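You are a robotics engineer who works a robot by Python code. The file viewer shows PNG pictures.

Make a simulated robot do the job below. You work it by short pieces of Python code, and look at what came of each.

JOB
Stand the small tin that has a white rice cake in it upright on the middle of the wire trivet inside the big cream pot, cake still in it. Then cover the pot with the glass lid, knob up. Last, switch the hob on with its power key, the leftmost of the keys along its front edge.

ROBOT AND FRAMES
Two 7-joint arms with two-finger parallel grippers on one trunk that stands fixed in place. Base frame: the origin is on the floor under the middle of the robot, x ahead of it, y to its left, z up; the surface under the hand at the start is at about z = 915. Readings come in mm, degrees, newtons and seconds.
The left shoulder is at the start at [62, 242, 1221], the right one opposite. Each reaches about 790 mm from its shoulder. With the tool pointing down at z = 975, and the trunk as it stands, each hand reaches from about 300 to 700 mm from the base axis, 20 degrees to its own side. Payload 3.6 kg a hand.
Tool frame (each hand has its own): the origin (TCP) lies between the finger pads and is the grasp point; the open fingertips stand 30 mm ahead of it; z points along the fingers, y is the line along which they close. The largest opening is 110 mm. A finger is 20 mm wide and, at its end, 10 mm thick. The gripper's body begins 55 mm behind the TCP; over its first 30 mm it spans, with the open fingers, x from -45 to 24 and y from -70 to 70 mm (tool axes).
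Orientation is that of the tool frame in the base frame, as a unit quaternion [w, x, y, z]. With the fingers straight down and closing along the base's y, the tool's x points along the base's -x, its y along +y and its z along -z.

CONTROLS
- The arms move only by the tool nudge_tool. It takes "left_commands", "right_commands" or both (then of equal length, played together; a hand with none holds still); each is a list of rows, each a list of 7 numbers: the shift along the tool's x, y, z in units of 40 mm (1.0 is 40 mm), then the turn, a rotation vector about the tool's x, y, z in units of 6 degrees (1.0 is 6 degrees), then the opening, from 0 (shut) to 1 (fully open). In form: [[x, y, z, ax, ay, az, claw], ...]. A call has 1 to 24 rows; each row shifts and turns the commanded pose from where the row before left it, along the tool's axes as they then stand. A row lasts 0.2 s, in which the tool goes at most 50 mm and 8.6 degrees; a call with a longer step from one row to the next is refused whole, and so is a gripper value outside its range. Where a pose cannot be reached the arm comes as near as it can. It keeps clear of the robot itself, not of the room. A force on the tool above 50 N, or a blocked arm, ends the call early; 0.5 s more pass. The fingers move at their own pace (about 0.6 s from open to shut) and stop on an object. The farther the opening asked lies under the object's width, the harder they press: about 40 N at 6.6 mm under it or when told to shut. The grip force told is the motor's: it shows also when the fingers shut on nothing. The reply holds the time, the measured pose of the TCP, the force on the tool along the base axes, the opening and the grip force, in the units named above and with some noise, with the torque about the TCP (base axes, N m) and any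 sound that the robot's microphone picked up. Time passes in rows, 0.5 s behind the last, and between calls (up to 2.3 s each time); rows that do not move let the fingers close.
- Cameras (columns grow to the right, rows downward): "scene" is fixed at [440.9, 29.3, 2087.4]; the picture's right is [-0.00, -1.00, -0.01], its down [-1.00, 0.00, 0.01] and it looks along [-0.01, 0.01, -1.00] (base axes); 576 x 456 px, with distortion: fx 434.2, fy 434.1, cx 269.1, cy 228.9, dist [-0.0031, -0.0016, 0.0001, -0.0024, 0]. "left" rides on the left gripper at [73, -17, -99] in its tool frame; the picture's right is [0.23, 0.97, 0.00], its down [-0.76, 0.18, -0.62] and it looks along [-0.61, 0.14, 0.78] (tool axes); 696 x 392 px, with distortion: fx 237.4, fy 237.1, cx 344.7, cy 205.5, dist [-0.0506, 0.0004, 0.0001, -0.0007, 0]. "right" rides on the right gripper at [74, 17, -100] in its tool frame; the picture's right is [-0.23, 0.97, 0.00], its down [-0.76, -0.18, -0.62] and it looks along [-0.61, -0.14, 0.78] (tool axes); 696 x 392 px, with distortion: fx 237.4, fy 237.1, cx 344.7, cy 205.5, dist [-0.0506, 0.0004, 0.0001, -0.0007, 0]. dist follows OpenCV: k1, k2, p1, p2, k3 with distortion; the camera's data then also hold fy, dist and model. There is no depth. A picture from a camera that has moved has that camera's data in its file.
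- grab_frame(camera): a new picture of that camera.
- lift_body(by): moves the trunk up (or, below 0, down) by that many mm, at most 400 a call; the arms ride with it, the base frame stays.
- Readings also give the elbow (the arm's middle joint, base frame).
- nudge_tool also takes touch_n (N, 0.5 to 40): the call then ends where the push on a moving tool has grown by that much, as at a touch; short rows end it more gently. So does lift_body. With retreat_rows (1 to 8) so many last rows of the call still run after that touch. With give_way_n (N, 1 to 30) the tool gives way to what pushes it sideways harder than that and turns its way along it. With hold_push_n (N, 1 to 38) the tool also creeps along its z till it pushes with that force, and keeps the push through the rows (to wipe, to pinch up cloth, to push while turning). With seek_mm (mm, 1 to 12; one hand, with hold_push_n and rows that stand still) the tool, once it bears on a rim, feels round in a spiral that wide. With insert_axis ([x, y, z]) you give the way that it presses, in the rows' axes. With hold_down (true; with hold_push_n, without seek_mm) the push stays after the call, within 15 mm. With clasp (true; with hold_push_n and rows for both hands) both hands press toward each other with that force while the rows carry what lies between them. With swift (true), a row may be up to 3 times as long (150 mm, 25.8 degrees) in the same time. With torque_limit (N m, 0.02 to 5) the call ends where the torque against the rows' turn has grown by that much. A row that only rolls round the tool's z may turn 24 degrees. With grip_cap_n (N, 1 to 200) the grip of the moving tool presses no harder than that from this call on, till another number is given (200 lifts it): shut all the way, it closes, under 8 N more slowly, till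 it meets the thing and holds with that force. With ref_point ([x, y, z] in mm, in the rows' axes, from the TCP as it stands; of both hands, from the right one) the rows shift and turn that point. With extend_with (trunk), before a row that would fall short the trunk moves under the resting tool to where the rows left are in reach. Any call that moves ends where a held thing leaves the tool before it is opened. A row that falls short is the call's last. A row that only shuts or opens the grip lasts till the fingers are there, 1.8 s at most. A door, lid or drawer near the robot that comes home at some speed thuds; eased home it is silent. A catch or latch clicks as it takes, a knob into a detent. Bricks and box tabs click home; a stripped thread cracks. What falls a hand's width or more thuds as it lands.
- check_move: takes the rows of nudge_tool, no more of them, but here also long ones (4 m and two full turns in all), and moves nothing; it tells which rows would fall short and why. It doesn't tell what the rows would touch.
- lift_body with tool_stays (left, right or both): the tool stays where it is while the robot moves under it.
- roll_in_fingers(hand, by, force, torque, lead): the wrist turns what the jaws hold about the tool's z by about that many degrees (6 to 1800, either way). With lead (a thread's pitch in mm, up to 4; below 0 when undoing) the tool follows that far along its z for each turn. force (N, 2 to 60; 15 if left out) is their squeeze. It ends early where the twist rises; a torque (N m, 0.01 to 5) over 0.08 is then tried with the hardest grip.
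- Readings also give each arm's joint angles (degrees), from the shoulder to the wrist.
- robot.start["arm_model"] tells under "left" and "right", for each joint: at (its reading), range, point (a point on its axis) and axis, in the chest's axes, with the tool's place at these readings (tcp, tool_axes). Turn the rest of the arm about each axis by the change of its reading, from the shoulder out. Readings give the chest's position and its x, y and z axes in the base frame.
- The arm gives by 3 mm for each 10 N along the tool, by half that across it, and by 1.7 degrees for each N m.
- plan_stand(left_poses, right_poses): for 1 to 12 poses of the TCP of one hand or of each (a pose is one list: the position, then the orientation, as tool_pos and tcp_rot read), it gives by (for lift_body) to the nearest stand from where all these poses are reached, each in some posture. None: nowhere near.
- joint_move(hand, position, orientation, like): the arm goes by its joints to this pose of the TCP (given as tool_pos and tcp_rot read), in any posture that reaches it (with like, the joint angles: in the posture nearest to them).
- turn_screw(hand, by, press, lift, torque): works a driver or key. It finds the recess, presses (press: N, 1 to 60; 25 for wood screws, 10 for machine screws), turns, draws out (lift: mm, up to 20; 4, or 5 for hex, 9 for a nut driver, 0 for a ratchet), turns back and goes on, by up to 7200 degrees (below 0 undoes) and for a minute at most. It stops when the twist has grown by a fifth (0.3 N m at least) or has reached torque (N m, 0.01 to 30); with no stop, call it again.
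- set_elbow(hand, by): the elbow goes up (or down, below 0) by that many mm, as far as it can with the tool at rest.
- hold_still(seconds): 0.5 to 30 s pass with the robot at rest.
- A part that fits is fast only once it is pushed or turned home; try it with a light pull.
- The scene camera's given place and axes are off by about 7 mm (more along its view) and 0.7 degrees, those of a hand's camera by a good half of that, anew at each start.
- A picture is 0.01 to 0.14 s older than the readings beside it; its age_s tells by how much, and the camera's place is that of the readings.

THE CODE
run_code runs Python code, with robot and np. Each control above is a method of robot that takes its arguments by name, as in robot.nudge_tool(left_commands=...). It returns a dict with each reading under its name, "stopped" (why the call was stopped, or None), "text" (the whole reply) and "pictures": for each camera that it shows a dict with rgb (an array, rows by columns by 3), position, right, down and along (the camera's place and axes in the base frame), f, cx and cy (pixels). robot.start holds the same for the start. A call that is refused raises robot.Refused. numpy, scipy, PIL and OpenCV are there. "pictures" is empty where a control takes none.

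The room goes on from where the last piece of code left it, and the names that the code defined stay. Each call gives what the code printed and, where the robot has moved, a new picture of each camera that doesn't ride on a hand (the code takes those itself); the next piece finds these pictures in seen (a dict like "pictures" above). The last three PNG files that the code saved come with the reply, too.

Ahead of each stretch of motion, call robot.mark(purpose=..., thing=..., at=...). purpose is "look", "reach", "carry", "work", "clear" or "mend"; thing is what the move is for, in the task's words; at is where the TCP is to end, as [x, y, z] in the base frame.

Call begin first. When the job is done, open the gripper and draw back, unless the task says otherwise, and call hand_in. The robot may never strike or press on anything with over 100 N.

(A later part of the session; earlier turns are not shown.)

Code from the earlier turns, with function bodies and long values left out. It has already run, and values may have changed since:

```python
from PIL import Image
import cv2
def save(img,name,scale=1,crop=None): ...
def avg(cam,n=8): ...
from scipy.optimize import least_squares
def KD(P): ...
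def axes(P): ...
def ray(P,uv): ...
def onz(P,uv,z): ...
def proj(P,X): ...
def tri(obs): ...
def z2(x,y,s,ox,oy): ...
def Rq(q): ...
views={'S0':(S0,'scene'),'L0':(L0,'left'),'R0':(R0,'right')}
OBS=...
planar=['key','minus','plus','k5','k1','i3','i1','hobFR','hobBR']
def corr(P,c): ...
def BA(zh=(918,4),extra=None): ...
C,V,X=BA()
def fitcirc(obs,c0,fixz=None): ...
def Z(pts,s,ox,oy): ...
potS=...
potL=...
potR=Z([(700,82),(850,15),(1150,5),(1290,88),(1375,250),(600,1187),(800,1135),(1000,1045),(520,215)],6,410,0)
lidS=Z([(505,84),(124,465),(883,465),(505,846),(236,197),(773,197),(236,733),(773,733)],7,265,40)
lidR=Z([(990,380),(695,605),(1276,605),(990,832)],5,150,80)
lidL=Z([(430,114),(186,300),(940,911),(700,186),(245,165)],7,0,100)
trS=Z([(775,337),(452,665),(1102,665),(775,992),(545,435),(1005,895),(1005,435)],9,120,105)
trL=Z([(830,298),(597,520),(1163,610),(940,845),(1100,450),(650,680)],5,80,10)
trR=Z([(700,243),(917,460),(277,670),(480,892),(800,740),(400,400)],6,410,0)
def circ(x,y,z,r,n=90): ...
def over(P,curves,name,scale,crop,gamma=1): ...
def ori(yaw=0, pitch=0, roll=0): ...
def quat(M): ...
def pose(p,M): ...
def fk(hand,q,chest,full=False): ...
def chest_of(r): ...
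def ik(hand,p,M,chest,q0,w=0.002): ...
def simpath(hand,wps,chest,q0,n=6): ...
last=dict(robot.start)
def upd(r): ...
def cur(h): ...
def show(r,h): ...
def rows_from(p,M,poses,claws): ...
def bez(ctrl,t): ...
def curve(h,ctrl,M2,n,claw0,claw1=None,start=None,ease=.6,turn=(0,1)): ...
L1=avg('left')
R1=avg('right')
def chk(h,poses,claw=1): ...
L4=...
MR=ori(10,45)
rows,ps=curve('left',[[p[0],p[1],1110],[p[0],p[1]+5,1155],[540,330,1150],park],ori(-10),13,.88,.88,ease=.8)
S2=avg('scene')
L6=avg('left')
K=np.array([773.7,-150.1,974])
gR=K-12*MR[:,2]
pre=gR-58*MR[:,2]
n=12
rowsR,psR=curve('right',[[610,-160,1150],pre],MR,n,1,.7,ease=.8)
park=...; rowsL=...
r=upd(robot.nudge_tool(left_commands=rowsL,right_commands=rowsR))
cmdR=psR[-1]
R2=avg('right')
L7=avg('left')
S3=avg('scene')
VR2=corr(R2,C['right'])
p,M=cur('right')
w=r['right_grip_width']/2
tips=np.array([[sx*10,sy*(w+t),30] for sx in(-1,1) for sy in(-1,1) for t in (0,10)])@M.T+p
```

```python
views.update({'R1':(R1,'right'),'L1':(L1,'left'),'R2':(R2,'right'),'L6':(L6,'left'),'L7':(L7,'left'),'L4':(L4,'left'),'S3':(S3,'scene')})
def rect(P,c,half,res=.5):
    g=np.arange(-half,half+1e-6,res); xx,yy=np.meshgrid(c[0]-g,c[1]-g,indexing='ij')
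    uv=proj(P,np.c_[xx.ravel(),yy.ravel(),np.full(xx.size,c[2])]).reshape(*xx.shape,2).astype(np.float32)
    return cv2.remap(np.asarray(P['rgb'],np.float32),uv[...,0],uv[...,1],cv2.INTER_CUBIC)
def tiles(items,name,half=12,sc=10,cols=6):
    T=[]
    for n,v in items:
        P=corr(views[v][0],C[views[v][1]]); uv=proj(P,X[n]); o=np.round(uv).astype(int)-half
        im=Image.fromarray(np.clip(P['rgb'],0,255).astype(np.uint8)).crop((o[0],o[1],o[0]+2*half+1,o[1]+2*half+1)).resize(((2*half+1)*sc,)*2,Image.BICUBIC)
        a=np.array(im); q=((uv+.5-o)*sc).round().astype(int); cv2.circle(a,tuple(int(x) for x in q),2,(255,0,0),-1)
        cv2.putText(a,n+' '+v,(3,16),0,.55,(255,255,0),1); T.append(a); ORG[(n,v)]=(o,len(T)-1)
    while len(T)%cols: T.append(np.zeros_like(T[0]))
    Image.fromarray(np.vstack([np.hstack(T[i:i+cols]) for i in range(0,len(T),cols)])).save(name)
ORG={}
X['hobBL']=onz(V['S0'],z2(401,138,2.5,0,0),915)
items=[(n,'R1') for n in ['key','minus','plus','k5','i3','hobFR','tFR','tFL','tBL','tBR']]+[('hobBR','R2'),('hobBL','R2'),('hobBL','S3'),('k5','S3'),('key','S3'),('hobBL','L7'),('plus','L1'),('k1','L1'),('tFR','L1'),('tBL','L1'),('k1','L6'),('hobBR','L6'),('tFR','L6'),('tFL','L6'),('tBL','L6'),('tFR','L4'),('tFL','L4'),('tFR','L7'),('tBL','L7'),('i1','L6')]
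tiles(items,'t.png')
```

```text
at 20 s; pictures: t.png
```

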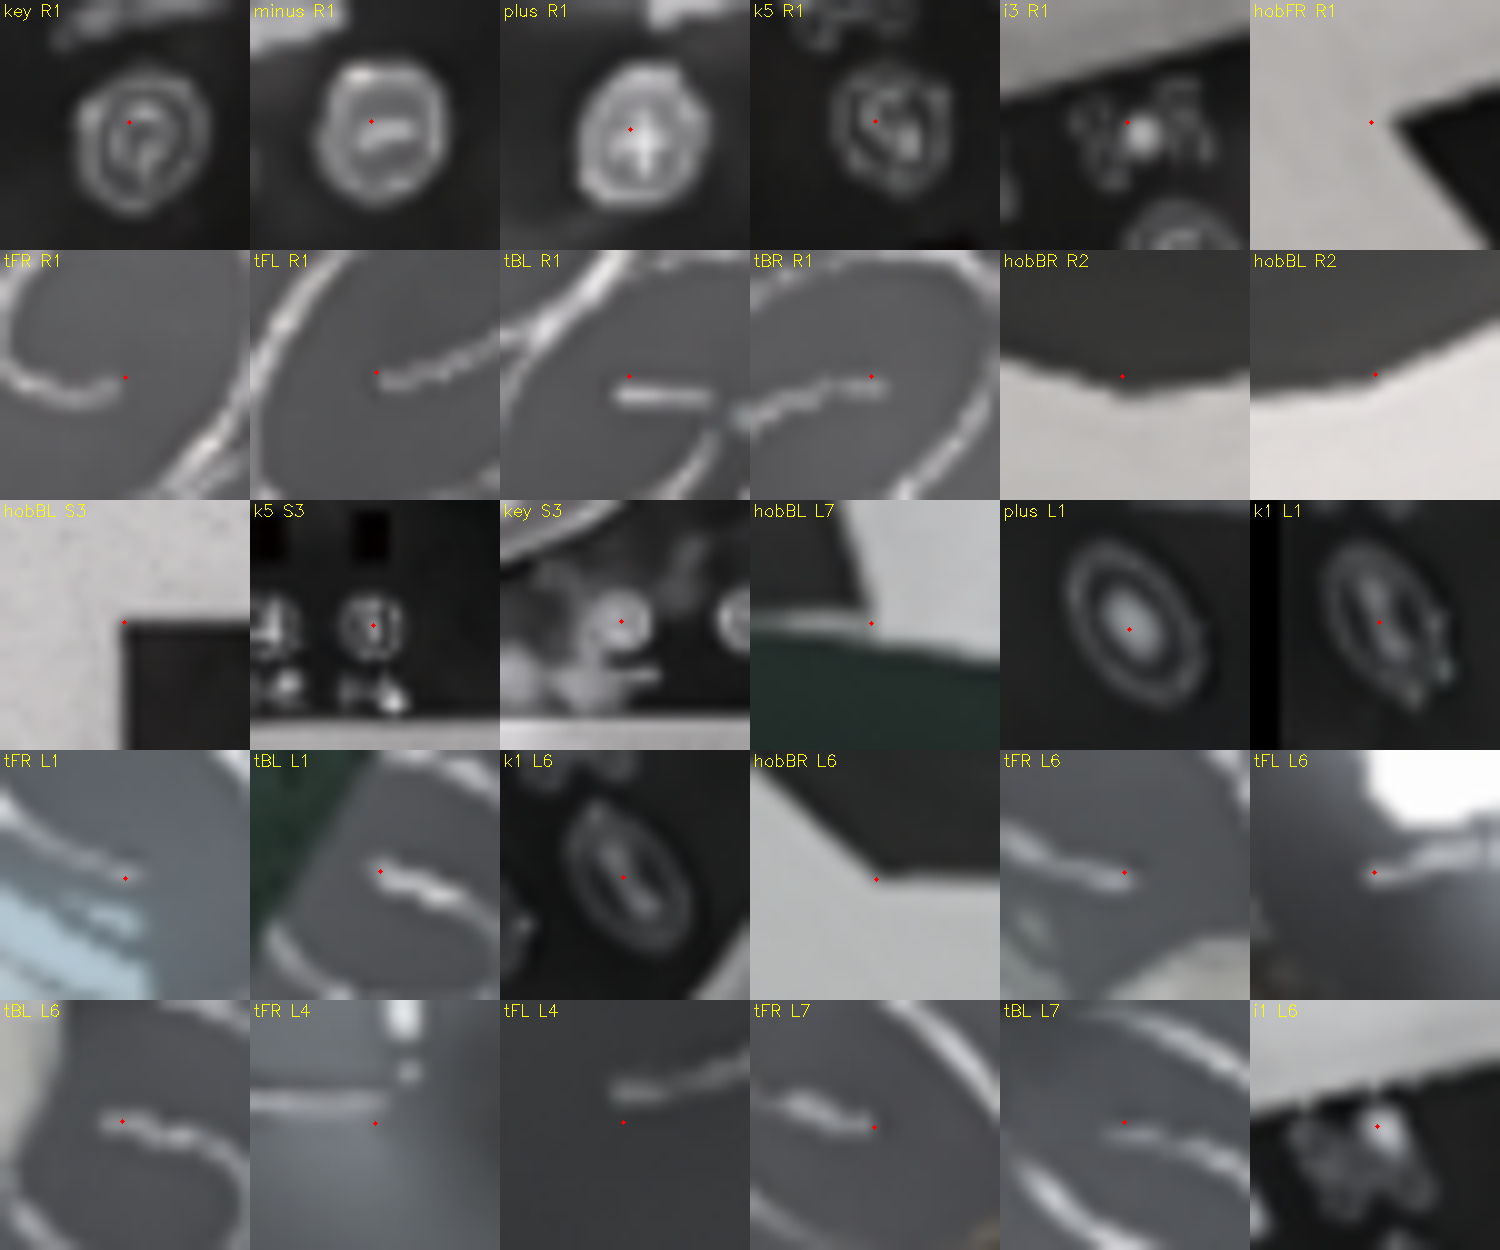

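```python
picks=[(142,139),(384,133),(643,137),(891,131),(1141,133),(1389,122),(122,386),(378,382),(614,394),(887,388),(1125,401),(1374,388),(123,621),(373,627),(621,621),(872,622),(1133,623),(1384,620),(142,876),(374,872),(627,880),(875,880),(1135,881),(1366,880),(102,1122),(385,1101),(612,1093),(873,1124),(1106,1134),(1383,1127)]
for (n,v),pk in zip(items,picks):
    o,i=ORG[(n,v)]; OBS.setdefault(n,{})[v]=tuple(o+(np.array(pk)-[250*(i%6),250*(i//6)])/10-.5)
planar.append('hobBL')
OBS['knob']['R2']=z2(716,430,7,245,90); OBS['knob']['L1']=z2(402,652,18,0,205)
OBS['kbase']={'R2':z2(669,181,7,245,90),'L1':z2(675,435,18,0,205),'L0':z2(750,385,22,55,172),'L6':z2(446,938,4,0,0)}
for k in ['tinA','tinB','cake']: OBS.pop(k,None)
# tool-frame nominal cameras
def toolcam(P,p,M):
    Q=dict(P); Q['position']=M.T@(P['position']-p)
    for k in ['right','down','along']: Q[k]=M.T@P[k]
    return Q
TC={'right':toolcam(R2,*cur('right')),'left':toolcam(L7,*cur('left'))}
print({h:(TC[h]['position'].round(1),TC[h]['along'].round(3)) for h in TC})
TC['right']['position']=np.array([74.,17,-100]);TC['left']['position']=np.array([73.,-17,-99])
FT=[('right',[10,-38.45,30],z2(237,607,7,245,90)),('right',[-10,-38.45,30],z2(317,778,7,245,90)),('right',[10,38.45,30],z2(1108,428,7,245,90)),
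    ('left',[10,-49.3,30],z2(243,166,5,220,110)),('left',[10,49.3,30],z2(1003,326,5,220,110)),('left',[-10,49.3,30],z2(951,432,5,220,110))]
def BA2(zh=(917,4)):
    names=list(OBS); hv=[v for v in views if views[v][1]!='scene']
    X0=np.array([tri([(corr(views[v][0],C[views[v][1]]),uv) for v,uv in OBS[n].items()])[0] for n in names]); nx=19+3*len(names)
    def unpack(p):
        Cc=dict(scene=p[:6],left=p[6:12],right=p[12:18]); D=dict(zip(hv,p[nx:].reshape(-1,6)))
        return Cc,p[18],dict(zip(names,p[19:nx].reshape(-1,3))),{v:corr(P,Cc[c]+D.get(v,0)) for v,(P,c) in views.items()}
    def res(p):
        Cc,z,X,V=unpack(p)
        r=[Cc['scene']/[5,5,9,.5,.5,.5],Cc['left']/[3,3,5,.35,.35,.35],Cc['right']/[3,3,5,.35,.35,.35],[(z-zh[0])/zh[1]],(p[nx:].reshape(-1,6)/[.7,.7,.7,.12,.12,.12]).ravel()]
        for v in views:
            ns=[n for n in names if v in OBS[n]]
            if ns: r.append(((proj(V[v],np.array([X[n] for n in ns]))-np.array([OBS[n][v] for n in ns]))/np.array([[.8 if n[0]=='t' else .4] for n in ns])).ravel())
        r.append([(X[n][2]-z)/.7 for n in planar])
        for h,x,uv in FT: r.append((proj(corr(TC[h],Cc[h]),np.array(x,float))-uv)/2.)
        return np.concatenate(r)
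    s=least_squares(res,np.r_[C['scene'],C['left'],C['right'],916,X0.ravel(),np.zeros(6*len(hv))],loss='soft_l1',f_scale=2,max_nfev=40,x_scale='jac')
    Cc,z,X,V=unpack(s.x)
    sd=np.sqrt(np.diag(np.linalg.inv(s.jac.T@s.jac)))[19:nx].reshape(-1,3)
    print({k:v.round(2) for k,v in Cc.items()},z,s.cost)
    for i,n in enumerate(names): print(n,X[n].round(1),sd[i].round(1),max(np.abs(proj(V[v],X[n])-uv).max() for v,uv in OBS[n].items()).round(1))
    for h,x,uv in FT: print(h,(proj(corr(TC[h],Cc[h]),np.array(x,float))-uv).round(1))
    return Cc,V,X
C,V,X=BA2()
print('pot',fitcirc([(V['S0'],potS),(V['L0'],potL),(V['R0'],potR)],[576,200,1050,150])[0])
print('lid',fitcirc([(V['S0'],lidS),(V['L0'],lidL),(V['R0'],lidR)],[774,-150,920,140])[0])
print('trivet',fitcirc([(V['S0'],trS),(V['L0'],trL),(V['R0'],trR)],[576,200,930,90])[0])
```

```text
{'right': (array([  74.5,   16.8, -100.4]), array([-0.608, -0.142,  0.781])), 'left': (array([  73. ,  -18.5, -101.1]), array([-0.608,  0.143,  0.781]))}
{'scene': array([ 5.22, -0.58,  4.6 ,  0.34, -0.08,  0.27]), 'left': array([ 0.72, -0.48, -8.23, -0.04, -0.26,  0.08]), 'right': array([ 2.02, -3.74, -0.53, -0.09, -0.03,  0.06])} 914.6229210023387 21.490095116654736
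key [463.6  38.7 915. ] [1.  0.9 1.4] 0.2
minus [464.1   3.8 914.8] [1.1 0.9 1.4] 0.2
plus [463.8 -22.8 914.9] [1.  0.9 1.3] 0.3
k5 [ 464.  -171.9  914.7] [1.2 1.1 1.4] 0.2
k1 [463.9 -60.4 914.6] [1.1 1.  1.4] 0.1
i3 [ 446.4 -115.9  914.2] [1.1 1.  1.4] 0.3
i1 [443.4 -53.5 914.3] [1.1 1.  1.4] 0.1
hobFR [ 438.3 -436.8  914.4] [1.6 2.  1.4] 0.3
hobBR [ 911.4 -437.8  914.6] [2.2 2.2 1.4] 0.3
knob [ 770.4 -147.5  976.4] [1.4 1.  1.1] 0.3
tc [574.4 202.8 938.9] [1.5 1.2 2.6] 0.3
tFR [541.9 170.4 937.9] [1.  0.8 1.5] 0.8
tFL [545.5 237.2 937.9] [1.1 0.9 1.9] 0.9
tBL [611.6 230.4 938.3] [1.3 0.9 1.6] 1.0
tBR [604.1 164.  942. ] [2.1 2.2 3.9] 0.4
tong [771.2 414.7 933.2] [2.8 2.3 3.5] 0.9
hobBL [912.8 327.  914.6] [1.9 1.5 1.3] 0.2
kbase [ 770.9 -147.9  946.8] [1.4 1.  1.2] 0.2
right [ 0.6 -0.9]
right [ 0.7 -0.8]
right [-0.9 -1. ]
left [0.7 0.4]
left [-0.  -0.1]
left [-1.2  2.1]
pot [ 575.8  199.  1033.2  150.5]
lid [ 769.6 -147.6  920.   145.4]
trivet [575.3 201.5 939.   95.3]
at 20 s; pictures: none, as the robot has not moved
```

```python
K=np.array([770.5,-147.6,972.5]); gR=K-12*MR[:,2]
rows,ps=curve('right',[gR-30*MR[:,2],gR],MR,5,.7,.6,start=cmdR,ease=.9)
rows+=[[0,0,0,0,0,0,.6],[0,0,0,0,0,0,0]]
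print(robot.check_move(right_commands=rows)['text'])
robot.mark(purpose='reach',thing='glass lid, by its knob',at=gR.round(1).tolist())
r=upd(robot.nudge_tool(right_commands=rows)); show(r,'right'); print(gR)
cmdR=ps[-1]; gripR=cur('right')
R3=avg('right',6);S4=avg('scene',6)
over(corr(R3,C['right']),[circ(770.5,-147.6,977,21.5,30),circ(770.5,-147.6,947,17,24),circ(770,-147.6,920,145.4)],'r.png',2.2,(0,0,696,392))
over(corr(S4,C['scene']),[circ(575.8,199.5,1033,150.5),circ(575.8,199.5,1022,139)],'s.png',9,(120,105,285,245),gamma=.6)
```

```text
every row is in reach
t 22.5 stopped None
  tool_pos [762.5, -148.6, 980.7]
  tcp_rot [0.381, -0.083, 0.92, 0.033]
  ft_force [2.1, -0.5, 0.0]
  moment [0.1, 0.17, 0.11]
  grip_width 42.0
  grasp_force 40.3
  joint angles [111.5, 24.0, -101.8, 67.1, -124.7, 57.1, -151.2]
  elbow [398.6, -343.6, 1137.9]
  right joints allow a turn about the tool's z of: [350.0, -20.0]
  trunk travel left (down, up): [-217.0, 546.0]
  chest position: [83.9, -0.1, 1103.8]
  chest axes: [[0.9726, 0.0, -0.2324], [0.0, 1.0, -0.0001], [0.2324, 0.0001, 0.9726]]
[ 762.14362912 -149.07345365  980.98528137]
at 23 s; pictures: scene, r.png, s.png
```

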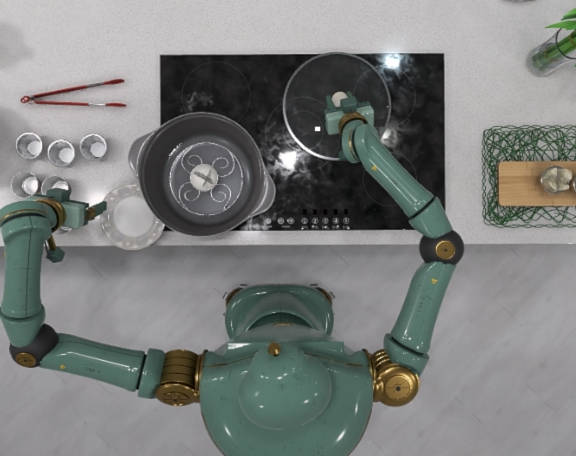

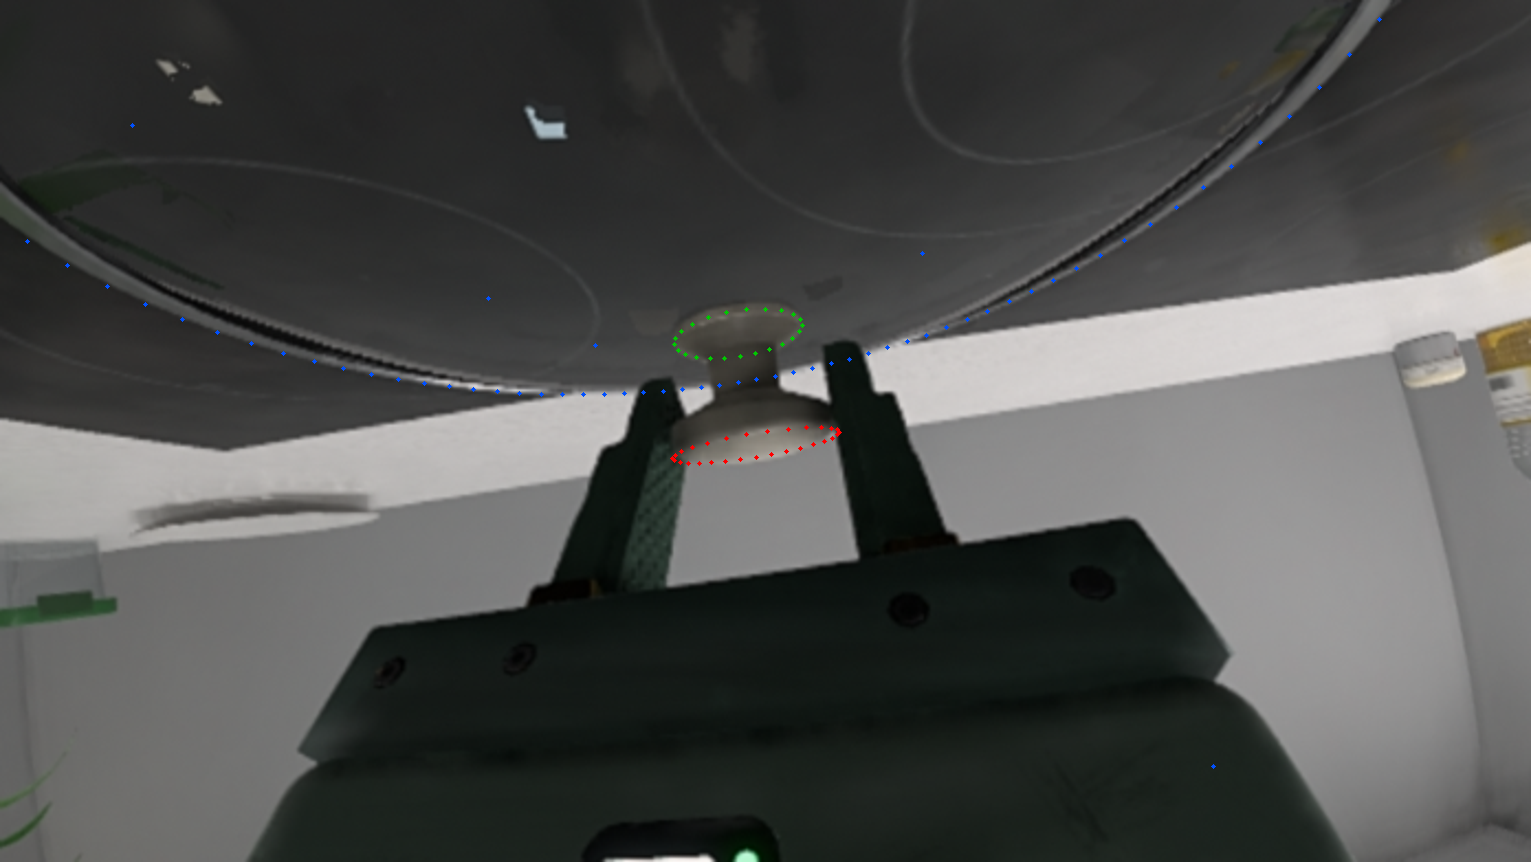

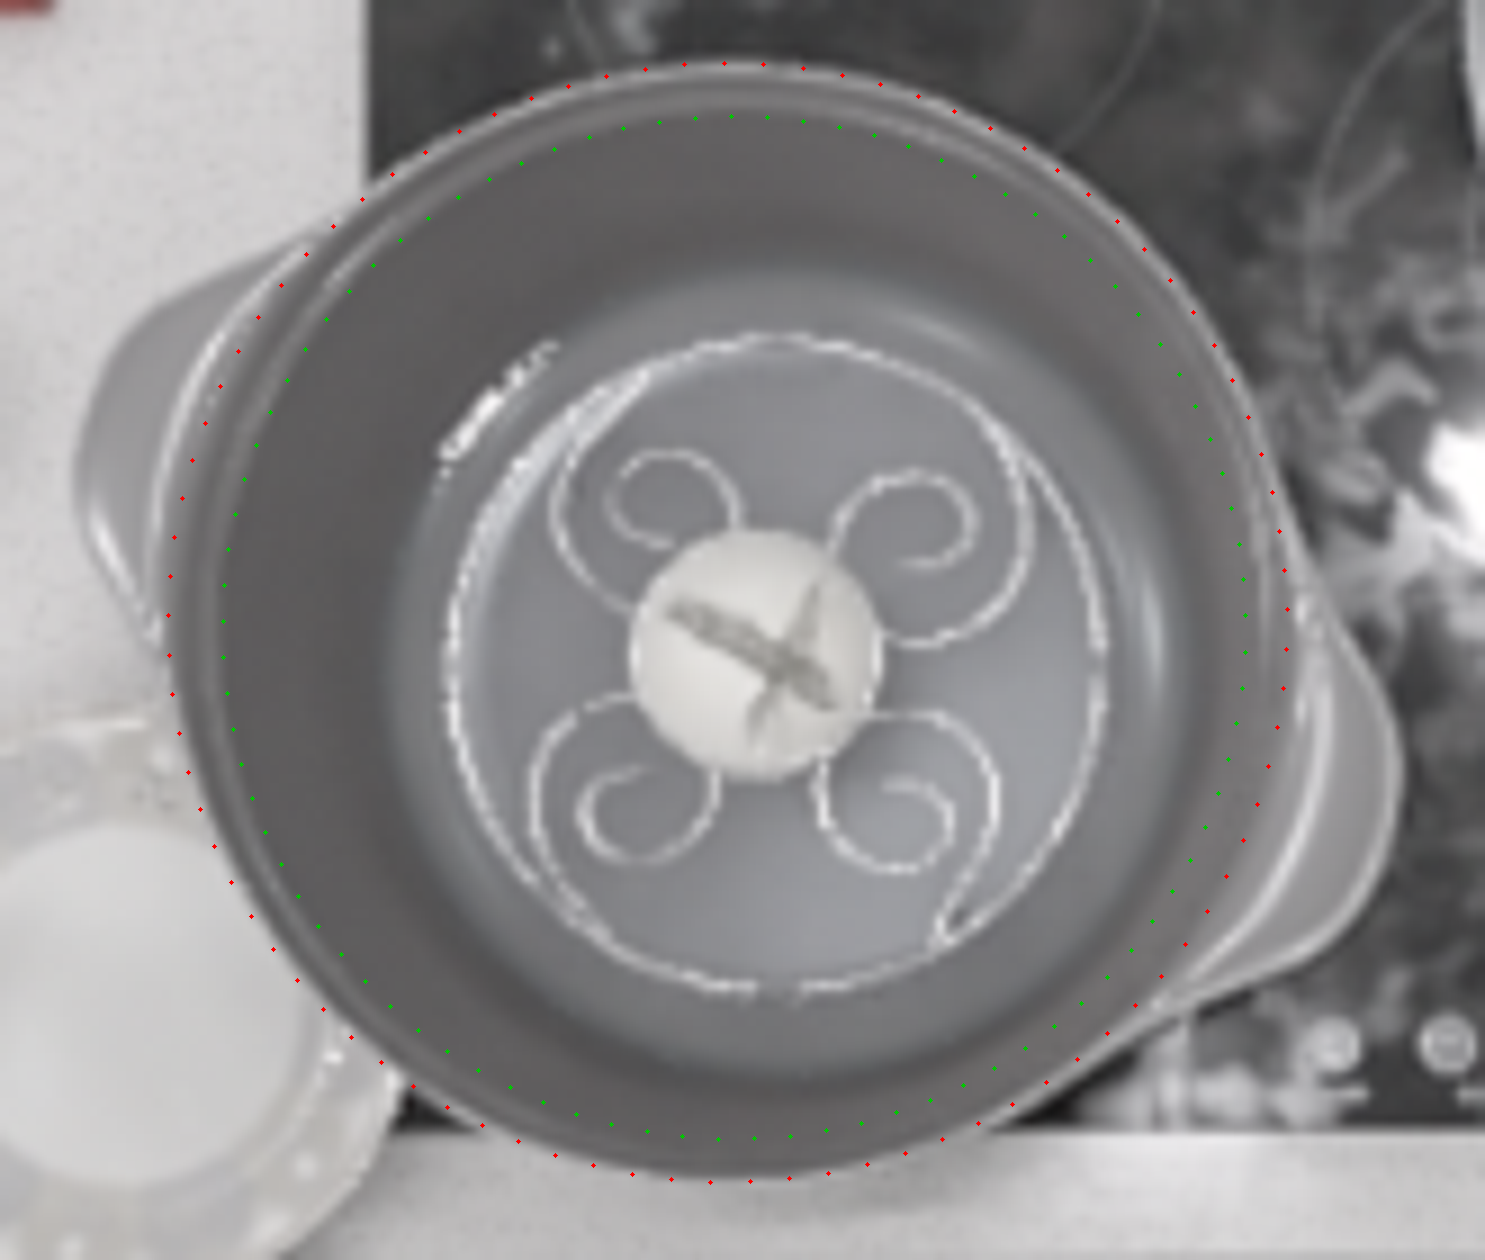

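```python
from scipy.ndimage import map_coordinates,gaussian_filter1d
def edgepts(P,c,rr=7,n=120,sign=1,minj=1.2):
    img=np.asarray(P['rgb'],float); g=img.mean(2); green=cv2.dilate(((img[...,1]-img[...,0])>7).astype(np.uint8),np.ones((9,9),np.uint8))
    out=[];rs=np.arange(c[3]-rr,c[3]+rr,.25)
    for a in np.linspace(0,2*np.pi,n,endpoint=False):
        Xs=np.c_[c[0]+rs*np.cos(a),c[1]+rs*np.sin(a),np.full(len(rs),c[2])]
        Xc=(Xs-P['position'])@axes(P)
        if (Xc[:,2]<10).any() or (np.hypot(Xc[:,0],Xc[:,1])/Xc[:,2]>2).any(): continue
        uv=proj(P,Xs)
        if uv.min()<2 or uv[:,0].max()>g.shape[1]-3 or uv[:,1].max()>g.shape[0]-3: continue
        if green[uv[:,1].astype(int),uv[:,0].astype(int)].any(): continue
        d=P['position']-Xs[len(rs)//2]
        if (d[0]*np.cos(a)+d[1]*np.sin(a))/d[2]>0.05: continue
        pr=sign*gaussian_filter1d(map_coordinates(g,[uv[:,1],uv[:,0]],order=1),3,order=1)*4
        pk=[i for i in range(2,len(rs)-2) if pr[i]>pr[i-1] and pr[i]>=pr[i+1] and pr[i]>minj]
        if pk: out.append(uv[pk[0]])
    return out
c0=[576,198.5,1022,140]
obs=[(V[v],edgepts(V[v],c0)) for v in ['S3','L0','L1','L6','L7','R0','R1']]
print([len(o[1]) for o in obs])
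def res(p): return np.concatenate([np.hypot(*(onz(P,np.array(u),p[2])[:,:2]-p[:2]).T)-p[3] for P,u in obs if len(u)])
s=least_squares(res,c0,loss='soft_l1',f_scale=.5);print(s.x.round(1),np.median(np.abs(s.fun)))
seat=s.x
kt=gripR[1].T@(K-gripR[0]); print('knob in tool',kt)
MP=ori(32,45)
hover=np.array([seat[0],seat[1],972.5+140])-MP@kt
rows,ps=curve('right',[gR+[0,0,130],gR+[-10,10,175],[700,-50,1145],[hover[0]+10,hover[1]-20,1135],hover],MP,22,0,0,start=cmdR,ease=.9,turn=(.3,1))
for p,M in ps:
    k=p+M@kt; print(p.round(),'gap',round(np.hypot(*(k[:2]-seat[:2]))-297),'lid underside',round(k[2]-57.5))
print(max(np.linalg.norm(x[:3])*40 for x in rows),robot.check_move(right_commands=rows)['text'])
print([o[0][6] for o in simpath('right',ps,chest_of(last),last['right_joint angles'],n=1)])
```

```text
[94, 62, 45, 55, 30, 58, 34]
[ 575.9  199.4 1020.1  141.8] 0.6876262652987606
knob in tool [ 0.10240881 -0.41882488 11.49147937]
[ 762. -149.  986.] gap 101 lid underside 920
[ 762. -149.  996.] gap 101 lid underside 931
[ 762. -149. 1011.] gap 101 lid underside 945
[ 761. -148. 1030.] gap 100 lid underside 964
[ 760. -146. 1052.] gap 97 lid underside 987
[ 756. -141. 1077.] gap 91 lid underside 1011
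[ 749. -129. 1101.] gap 77 lid underside 1036
[ 737. -108. 1119.] gap 53 lid underside 1054
[ 722.  -83. 1130.] gap 23 lid underside 1064
[ 706.  -55. 1136.] gap -10 lid underside 1070
[ 689.  -26. 1138.] gap -43 lid underside 1072
[ 673.    3. 1139.] gap -77 lid underside 1073
[ 657.   32. 1138.] gap -110 lid underside 1073
[ 642.   60. 1137.] gap -142 lid underside 1072
[ 627.   86. 1136.] gap -172 lid underside 1070
[ 614.  111. 1134.] gap -200 lid underside 1068
[ 602.  133. 1132.] gap -226 lid underside 1066
[ 591.  153. 1129.] gap -249 lid underside 1064
[ 582.  170. 1127.] gap -268 lid underside 1062
[ 576.  183. 1125.] gap -282 lid underside 1059
[ 571.  191. 1123.] gap -292 lid underside 1057
[ 569.  196. 1121.] gap -297 lid underside 1055
33.27658830940147 every row is in reach
[np.float64(-151.0), np.float64(-152.0), np.float64(-154.0), np.float64(-156.0), np.float64(-158.0), np.float64(-159.0), np.float64(-160.0), np.float64(-158.0), np.float64(-157.0), np.float64(-156.0), np.float64(-154.0), np.float64(-152.0), np.float64(-150.0), np.float64(-149.0), np.float64(-148.0), np.float64(-147.0), np.float64(-147.0), np.float64(-146.0), np.float64(-146.0), np.float64(-146.0), np.float64(-146.0), np.float64(-146.0)]
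at 23 s; pictures: scene
```

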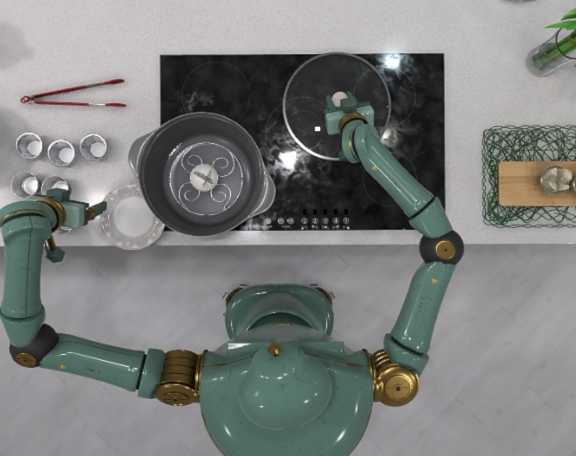

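```python
robot.mark(purpose='carry',thing='glass lid',at=[round(hover[0],1),round(hover[1],1),1085])
r=upd(robot.nudge_tool(right_commands=rows)); show(r,'right'); print(hover)
cmdR=ps[-1]
R4=avg('right',6);S5=avg('scene',6);L8=avg('left',6)
def lidcurves():
    p,M=cur('right'); D=M@gripR[1].T
    f=lambda c:(c-gripR[0])@D.T+p
    print('lid centre',f(np.array([770.3,-147.6,920])).round(1),'normal',D[:,2].round(3))
    return [f(circ(770.3,-147.6,920,145.4)),f(circ(770.5,-147.6,977,21.5,30)),circ(575.9,199.4,1033,150.5)]
lc=lidcurves()
over(corr(R4,C['right']),lc,'r.png',2.2,(0,0,696,392))
over(corr(S5,C['scene']),lc,'s.png',8,(110,95,290,250))
over(corr(L8,C['left']),lc,'l.png',4,(0,0,380,300))
```

```text
t 28.0 stopped None
  tool_pos [568.3, 196.4, 1122.6]
  tcp_rot [0.365, -0.258, 0.888, 0.104]
  ft_force [-0.5, -0.7, -7.9]
  moment [-0.02, 0.07, 0.0]
  grip_width 42.0
  grasp_force 39.5
  joint angles [130.1, -11.3, -93.2, 67.6, -118.5, 74.3, -146.3]
  elbow [374.2, -148.8, 1231.3]
  right joints allow a turn about the tool's z of: [340.0, -30.0]
  trunk travel left (down, up): [-217.0, 546.0]
  chest position: [84.6, 0.2, 1103.1]
  chest axes: [[0.9726, -0.0001, -0.2327], [0.0, 1.0, -0.0005], [0.2327, 0.0005, 0.9726]]
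[ 568.85409041  195.51265066 1120.69811695]
lid centre [ 574.9  200.  1061.9] normal [0.005 0.004 1.   ]
at 28 s; pictures: scene, r.png, s.png, l.png
```

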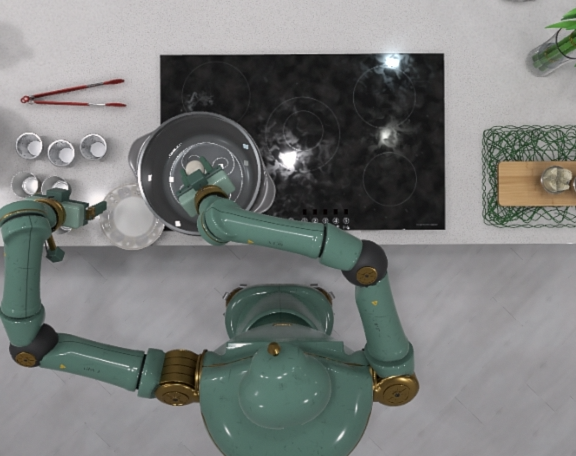

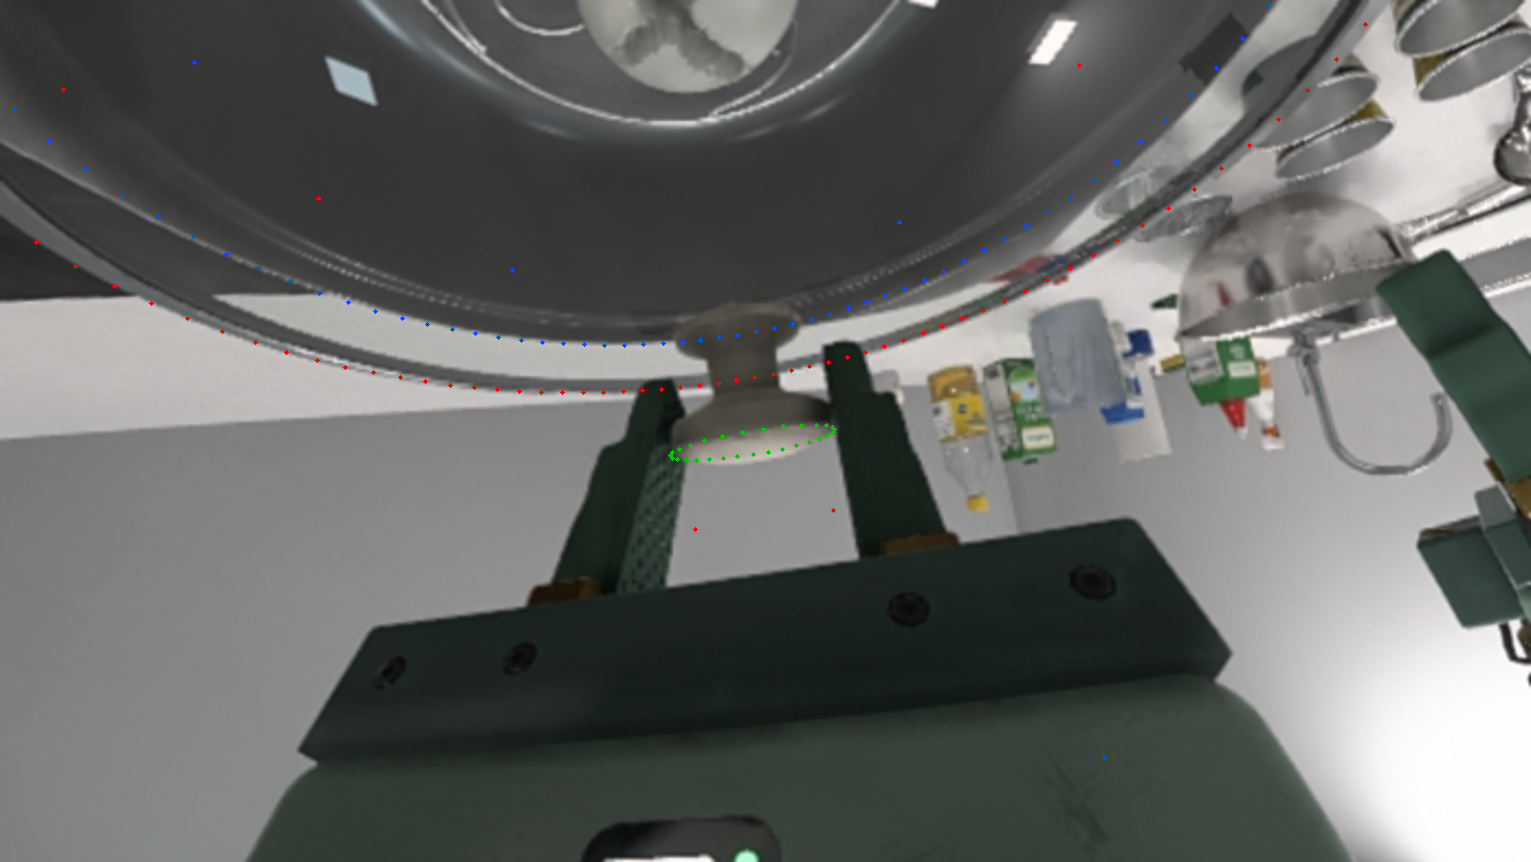

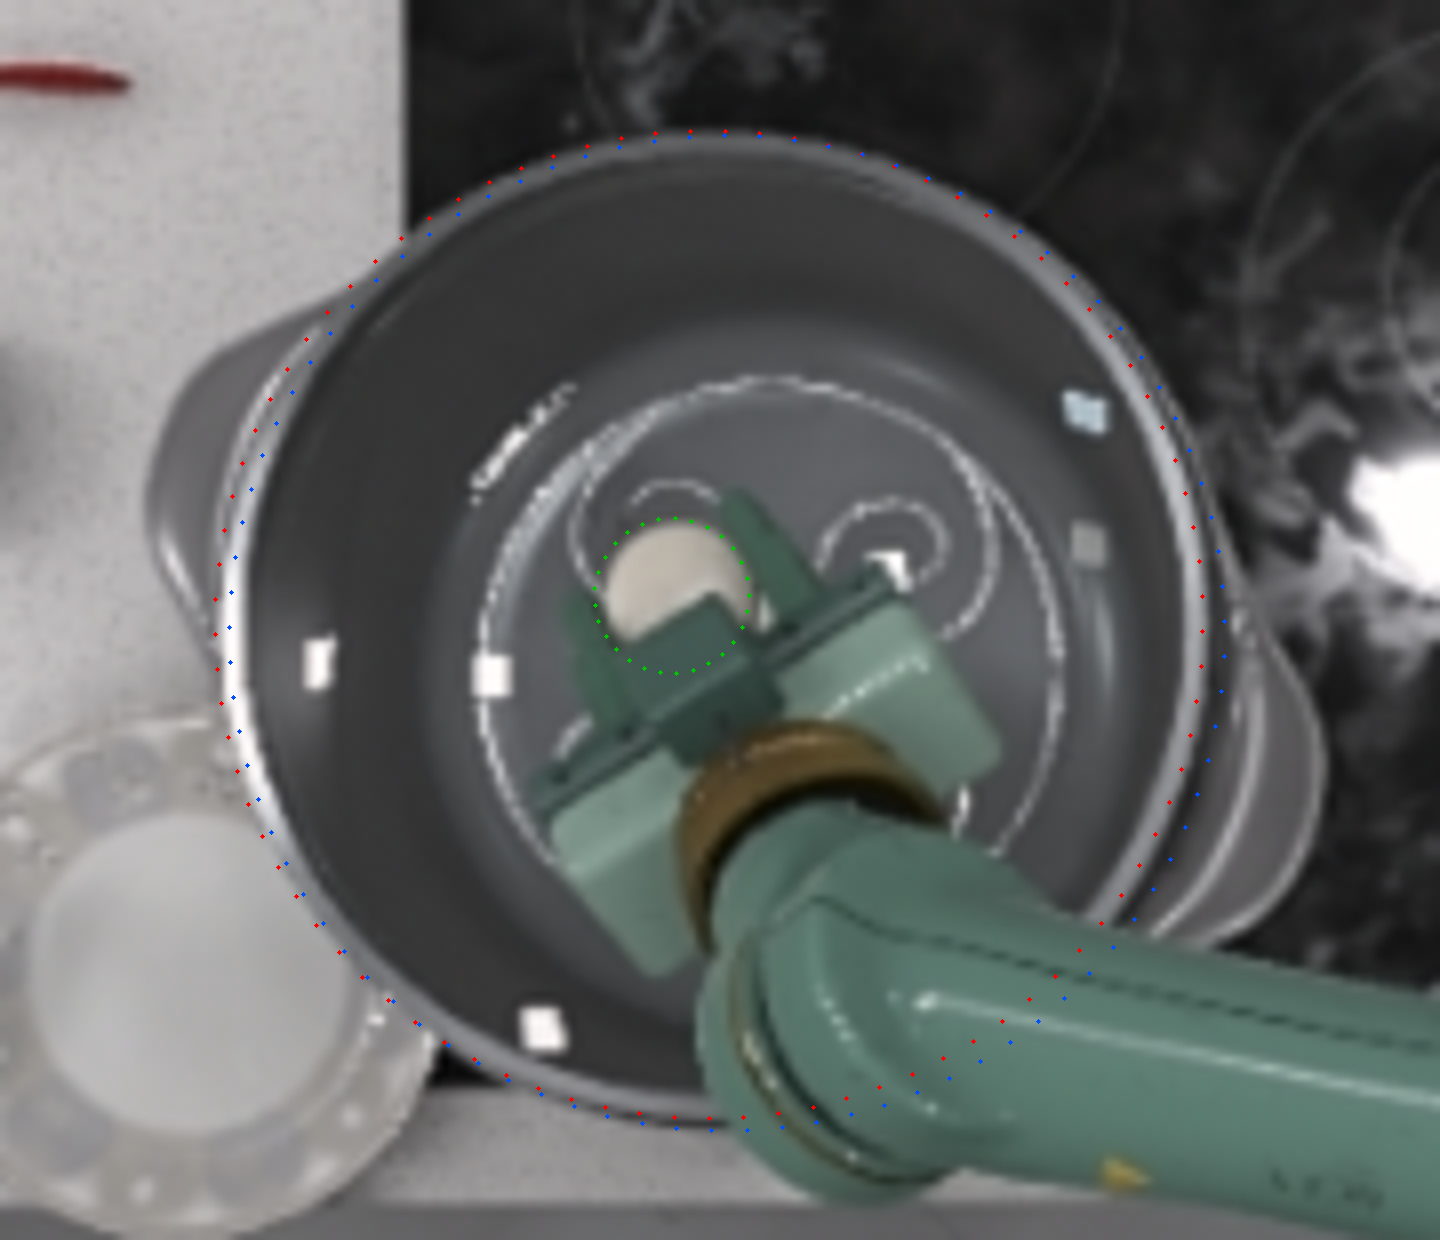

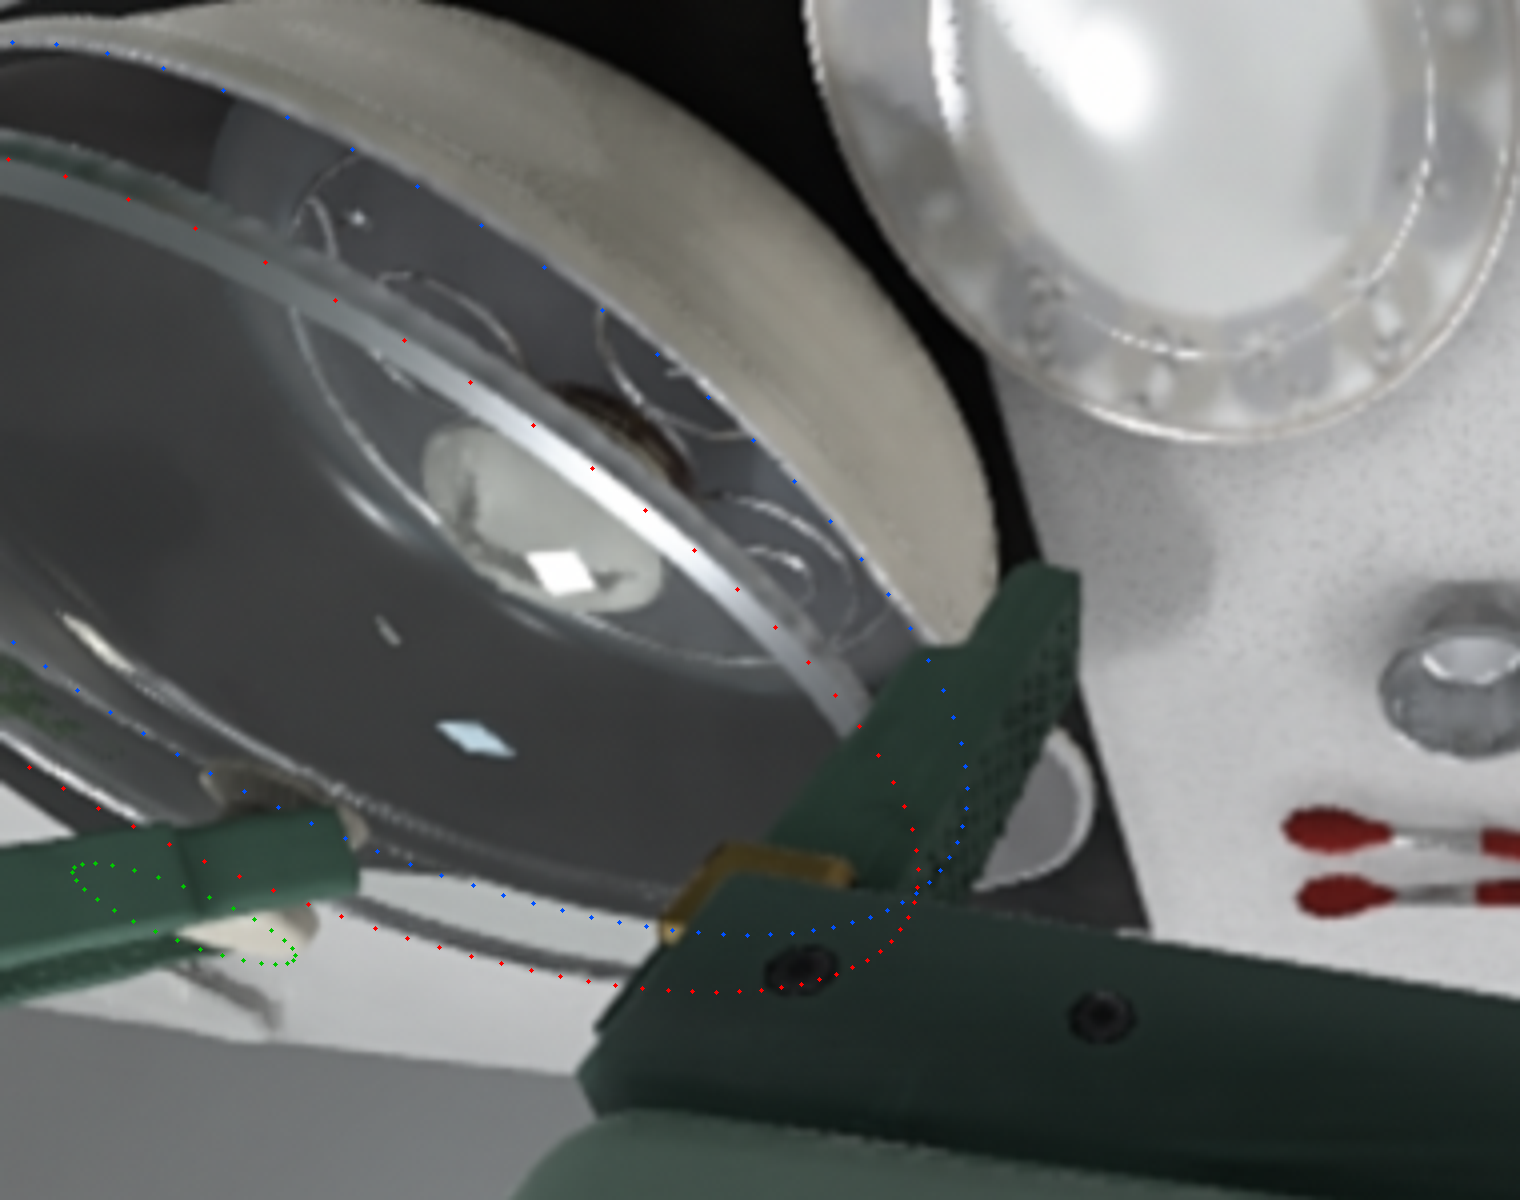

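```python
p0=cmdR[0]
dz=[5,10,15,19,22,25,27,29,31,33,35,37,39,41,43,45,47]
ps=[(p0+[1.0*min(1,(i+1)/2),-.2*min(1,(i+1)/2),-d],MP) for i,d in enumerate(dz)]
rows=rows_from(*cmdR,ps,[0]*len(ps))
print(robot.check_move(right_commands=rows)['text'])
robot.mark(purpose='carry',thing='glass lid',at=[569.8,195.3,1085])
r=upd(robot.nudge_tool(right_commands=rows,touch_n=7)); show(r,'right')
R5=avg('right',4);S6=avg('scene',4);L9=avg('left',4)
lc=lidcurves()
over(corr(R5,C['right']),lc[2:],'r.png',2.2,(0,0,696,392))
over(corr(S6,C['scene']),[],'s.png',8,(110,95,290,250))
over(corr(L9,C['left']),lc[:1],'l.png',4,(0,0,380,300))
```

```text
every row is in reach
t 31.2 stopped stopped in row 13 (right hand): the force on the tool changed by as much as was asked; the commanded pose now lies on the row's line, as far along as the tool got
  tool_pos [567.3, 196.5, 1087.7]
  tcp_rot [0.366, -0.258, 0.888, 0.106]
  ft_force [-0.6, 2.0, -6.8]
  moment [0.02, 0.23, 0.08]
  grip_width 42.0
  grasp_force 40.4
  joint angles [127.2, -10.6, -95.5, 71.2, -121.5, 71.5, -141.4]
  elbow [381.6, -155.5, 1217.2]
  right joints allow a turn about the tool's z of: [330.0, -30.0]
  trunk travel left (down, up): [-217.0, 546.0]
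  chest position: [84.4, 0.3, 1103.0]
  chest axes: [[0.9726, -0.0001, -0.2325], [0.0, 1.0, -0.0006], [0.2325, 0.0005, 0.9726]]
  stopped in row 13 (right hand): the force on the tool changed by as much as was asked; the commanded pose now lies on the row's line, as far along as the tool got
lid centre [ 573.9  200.4 1027. ] normal [0.004 0.    1.   ]
at 31 s; pictures: scene, r.png, s.png, l.png
```

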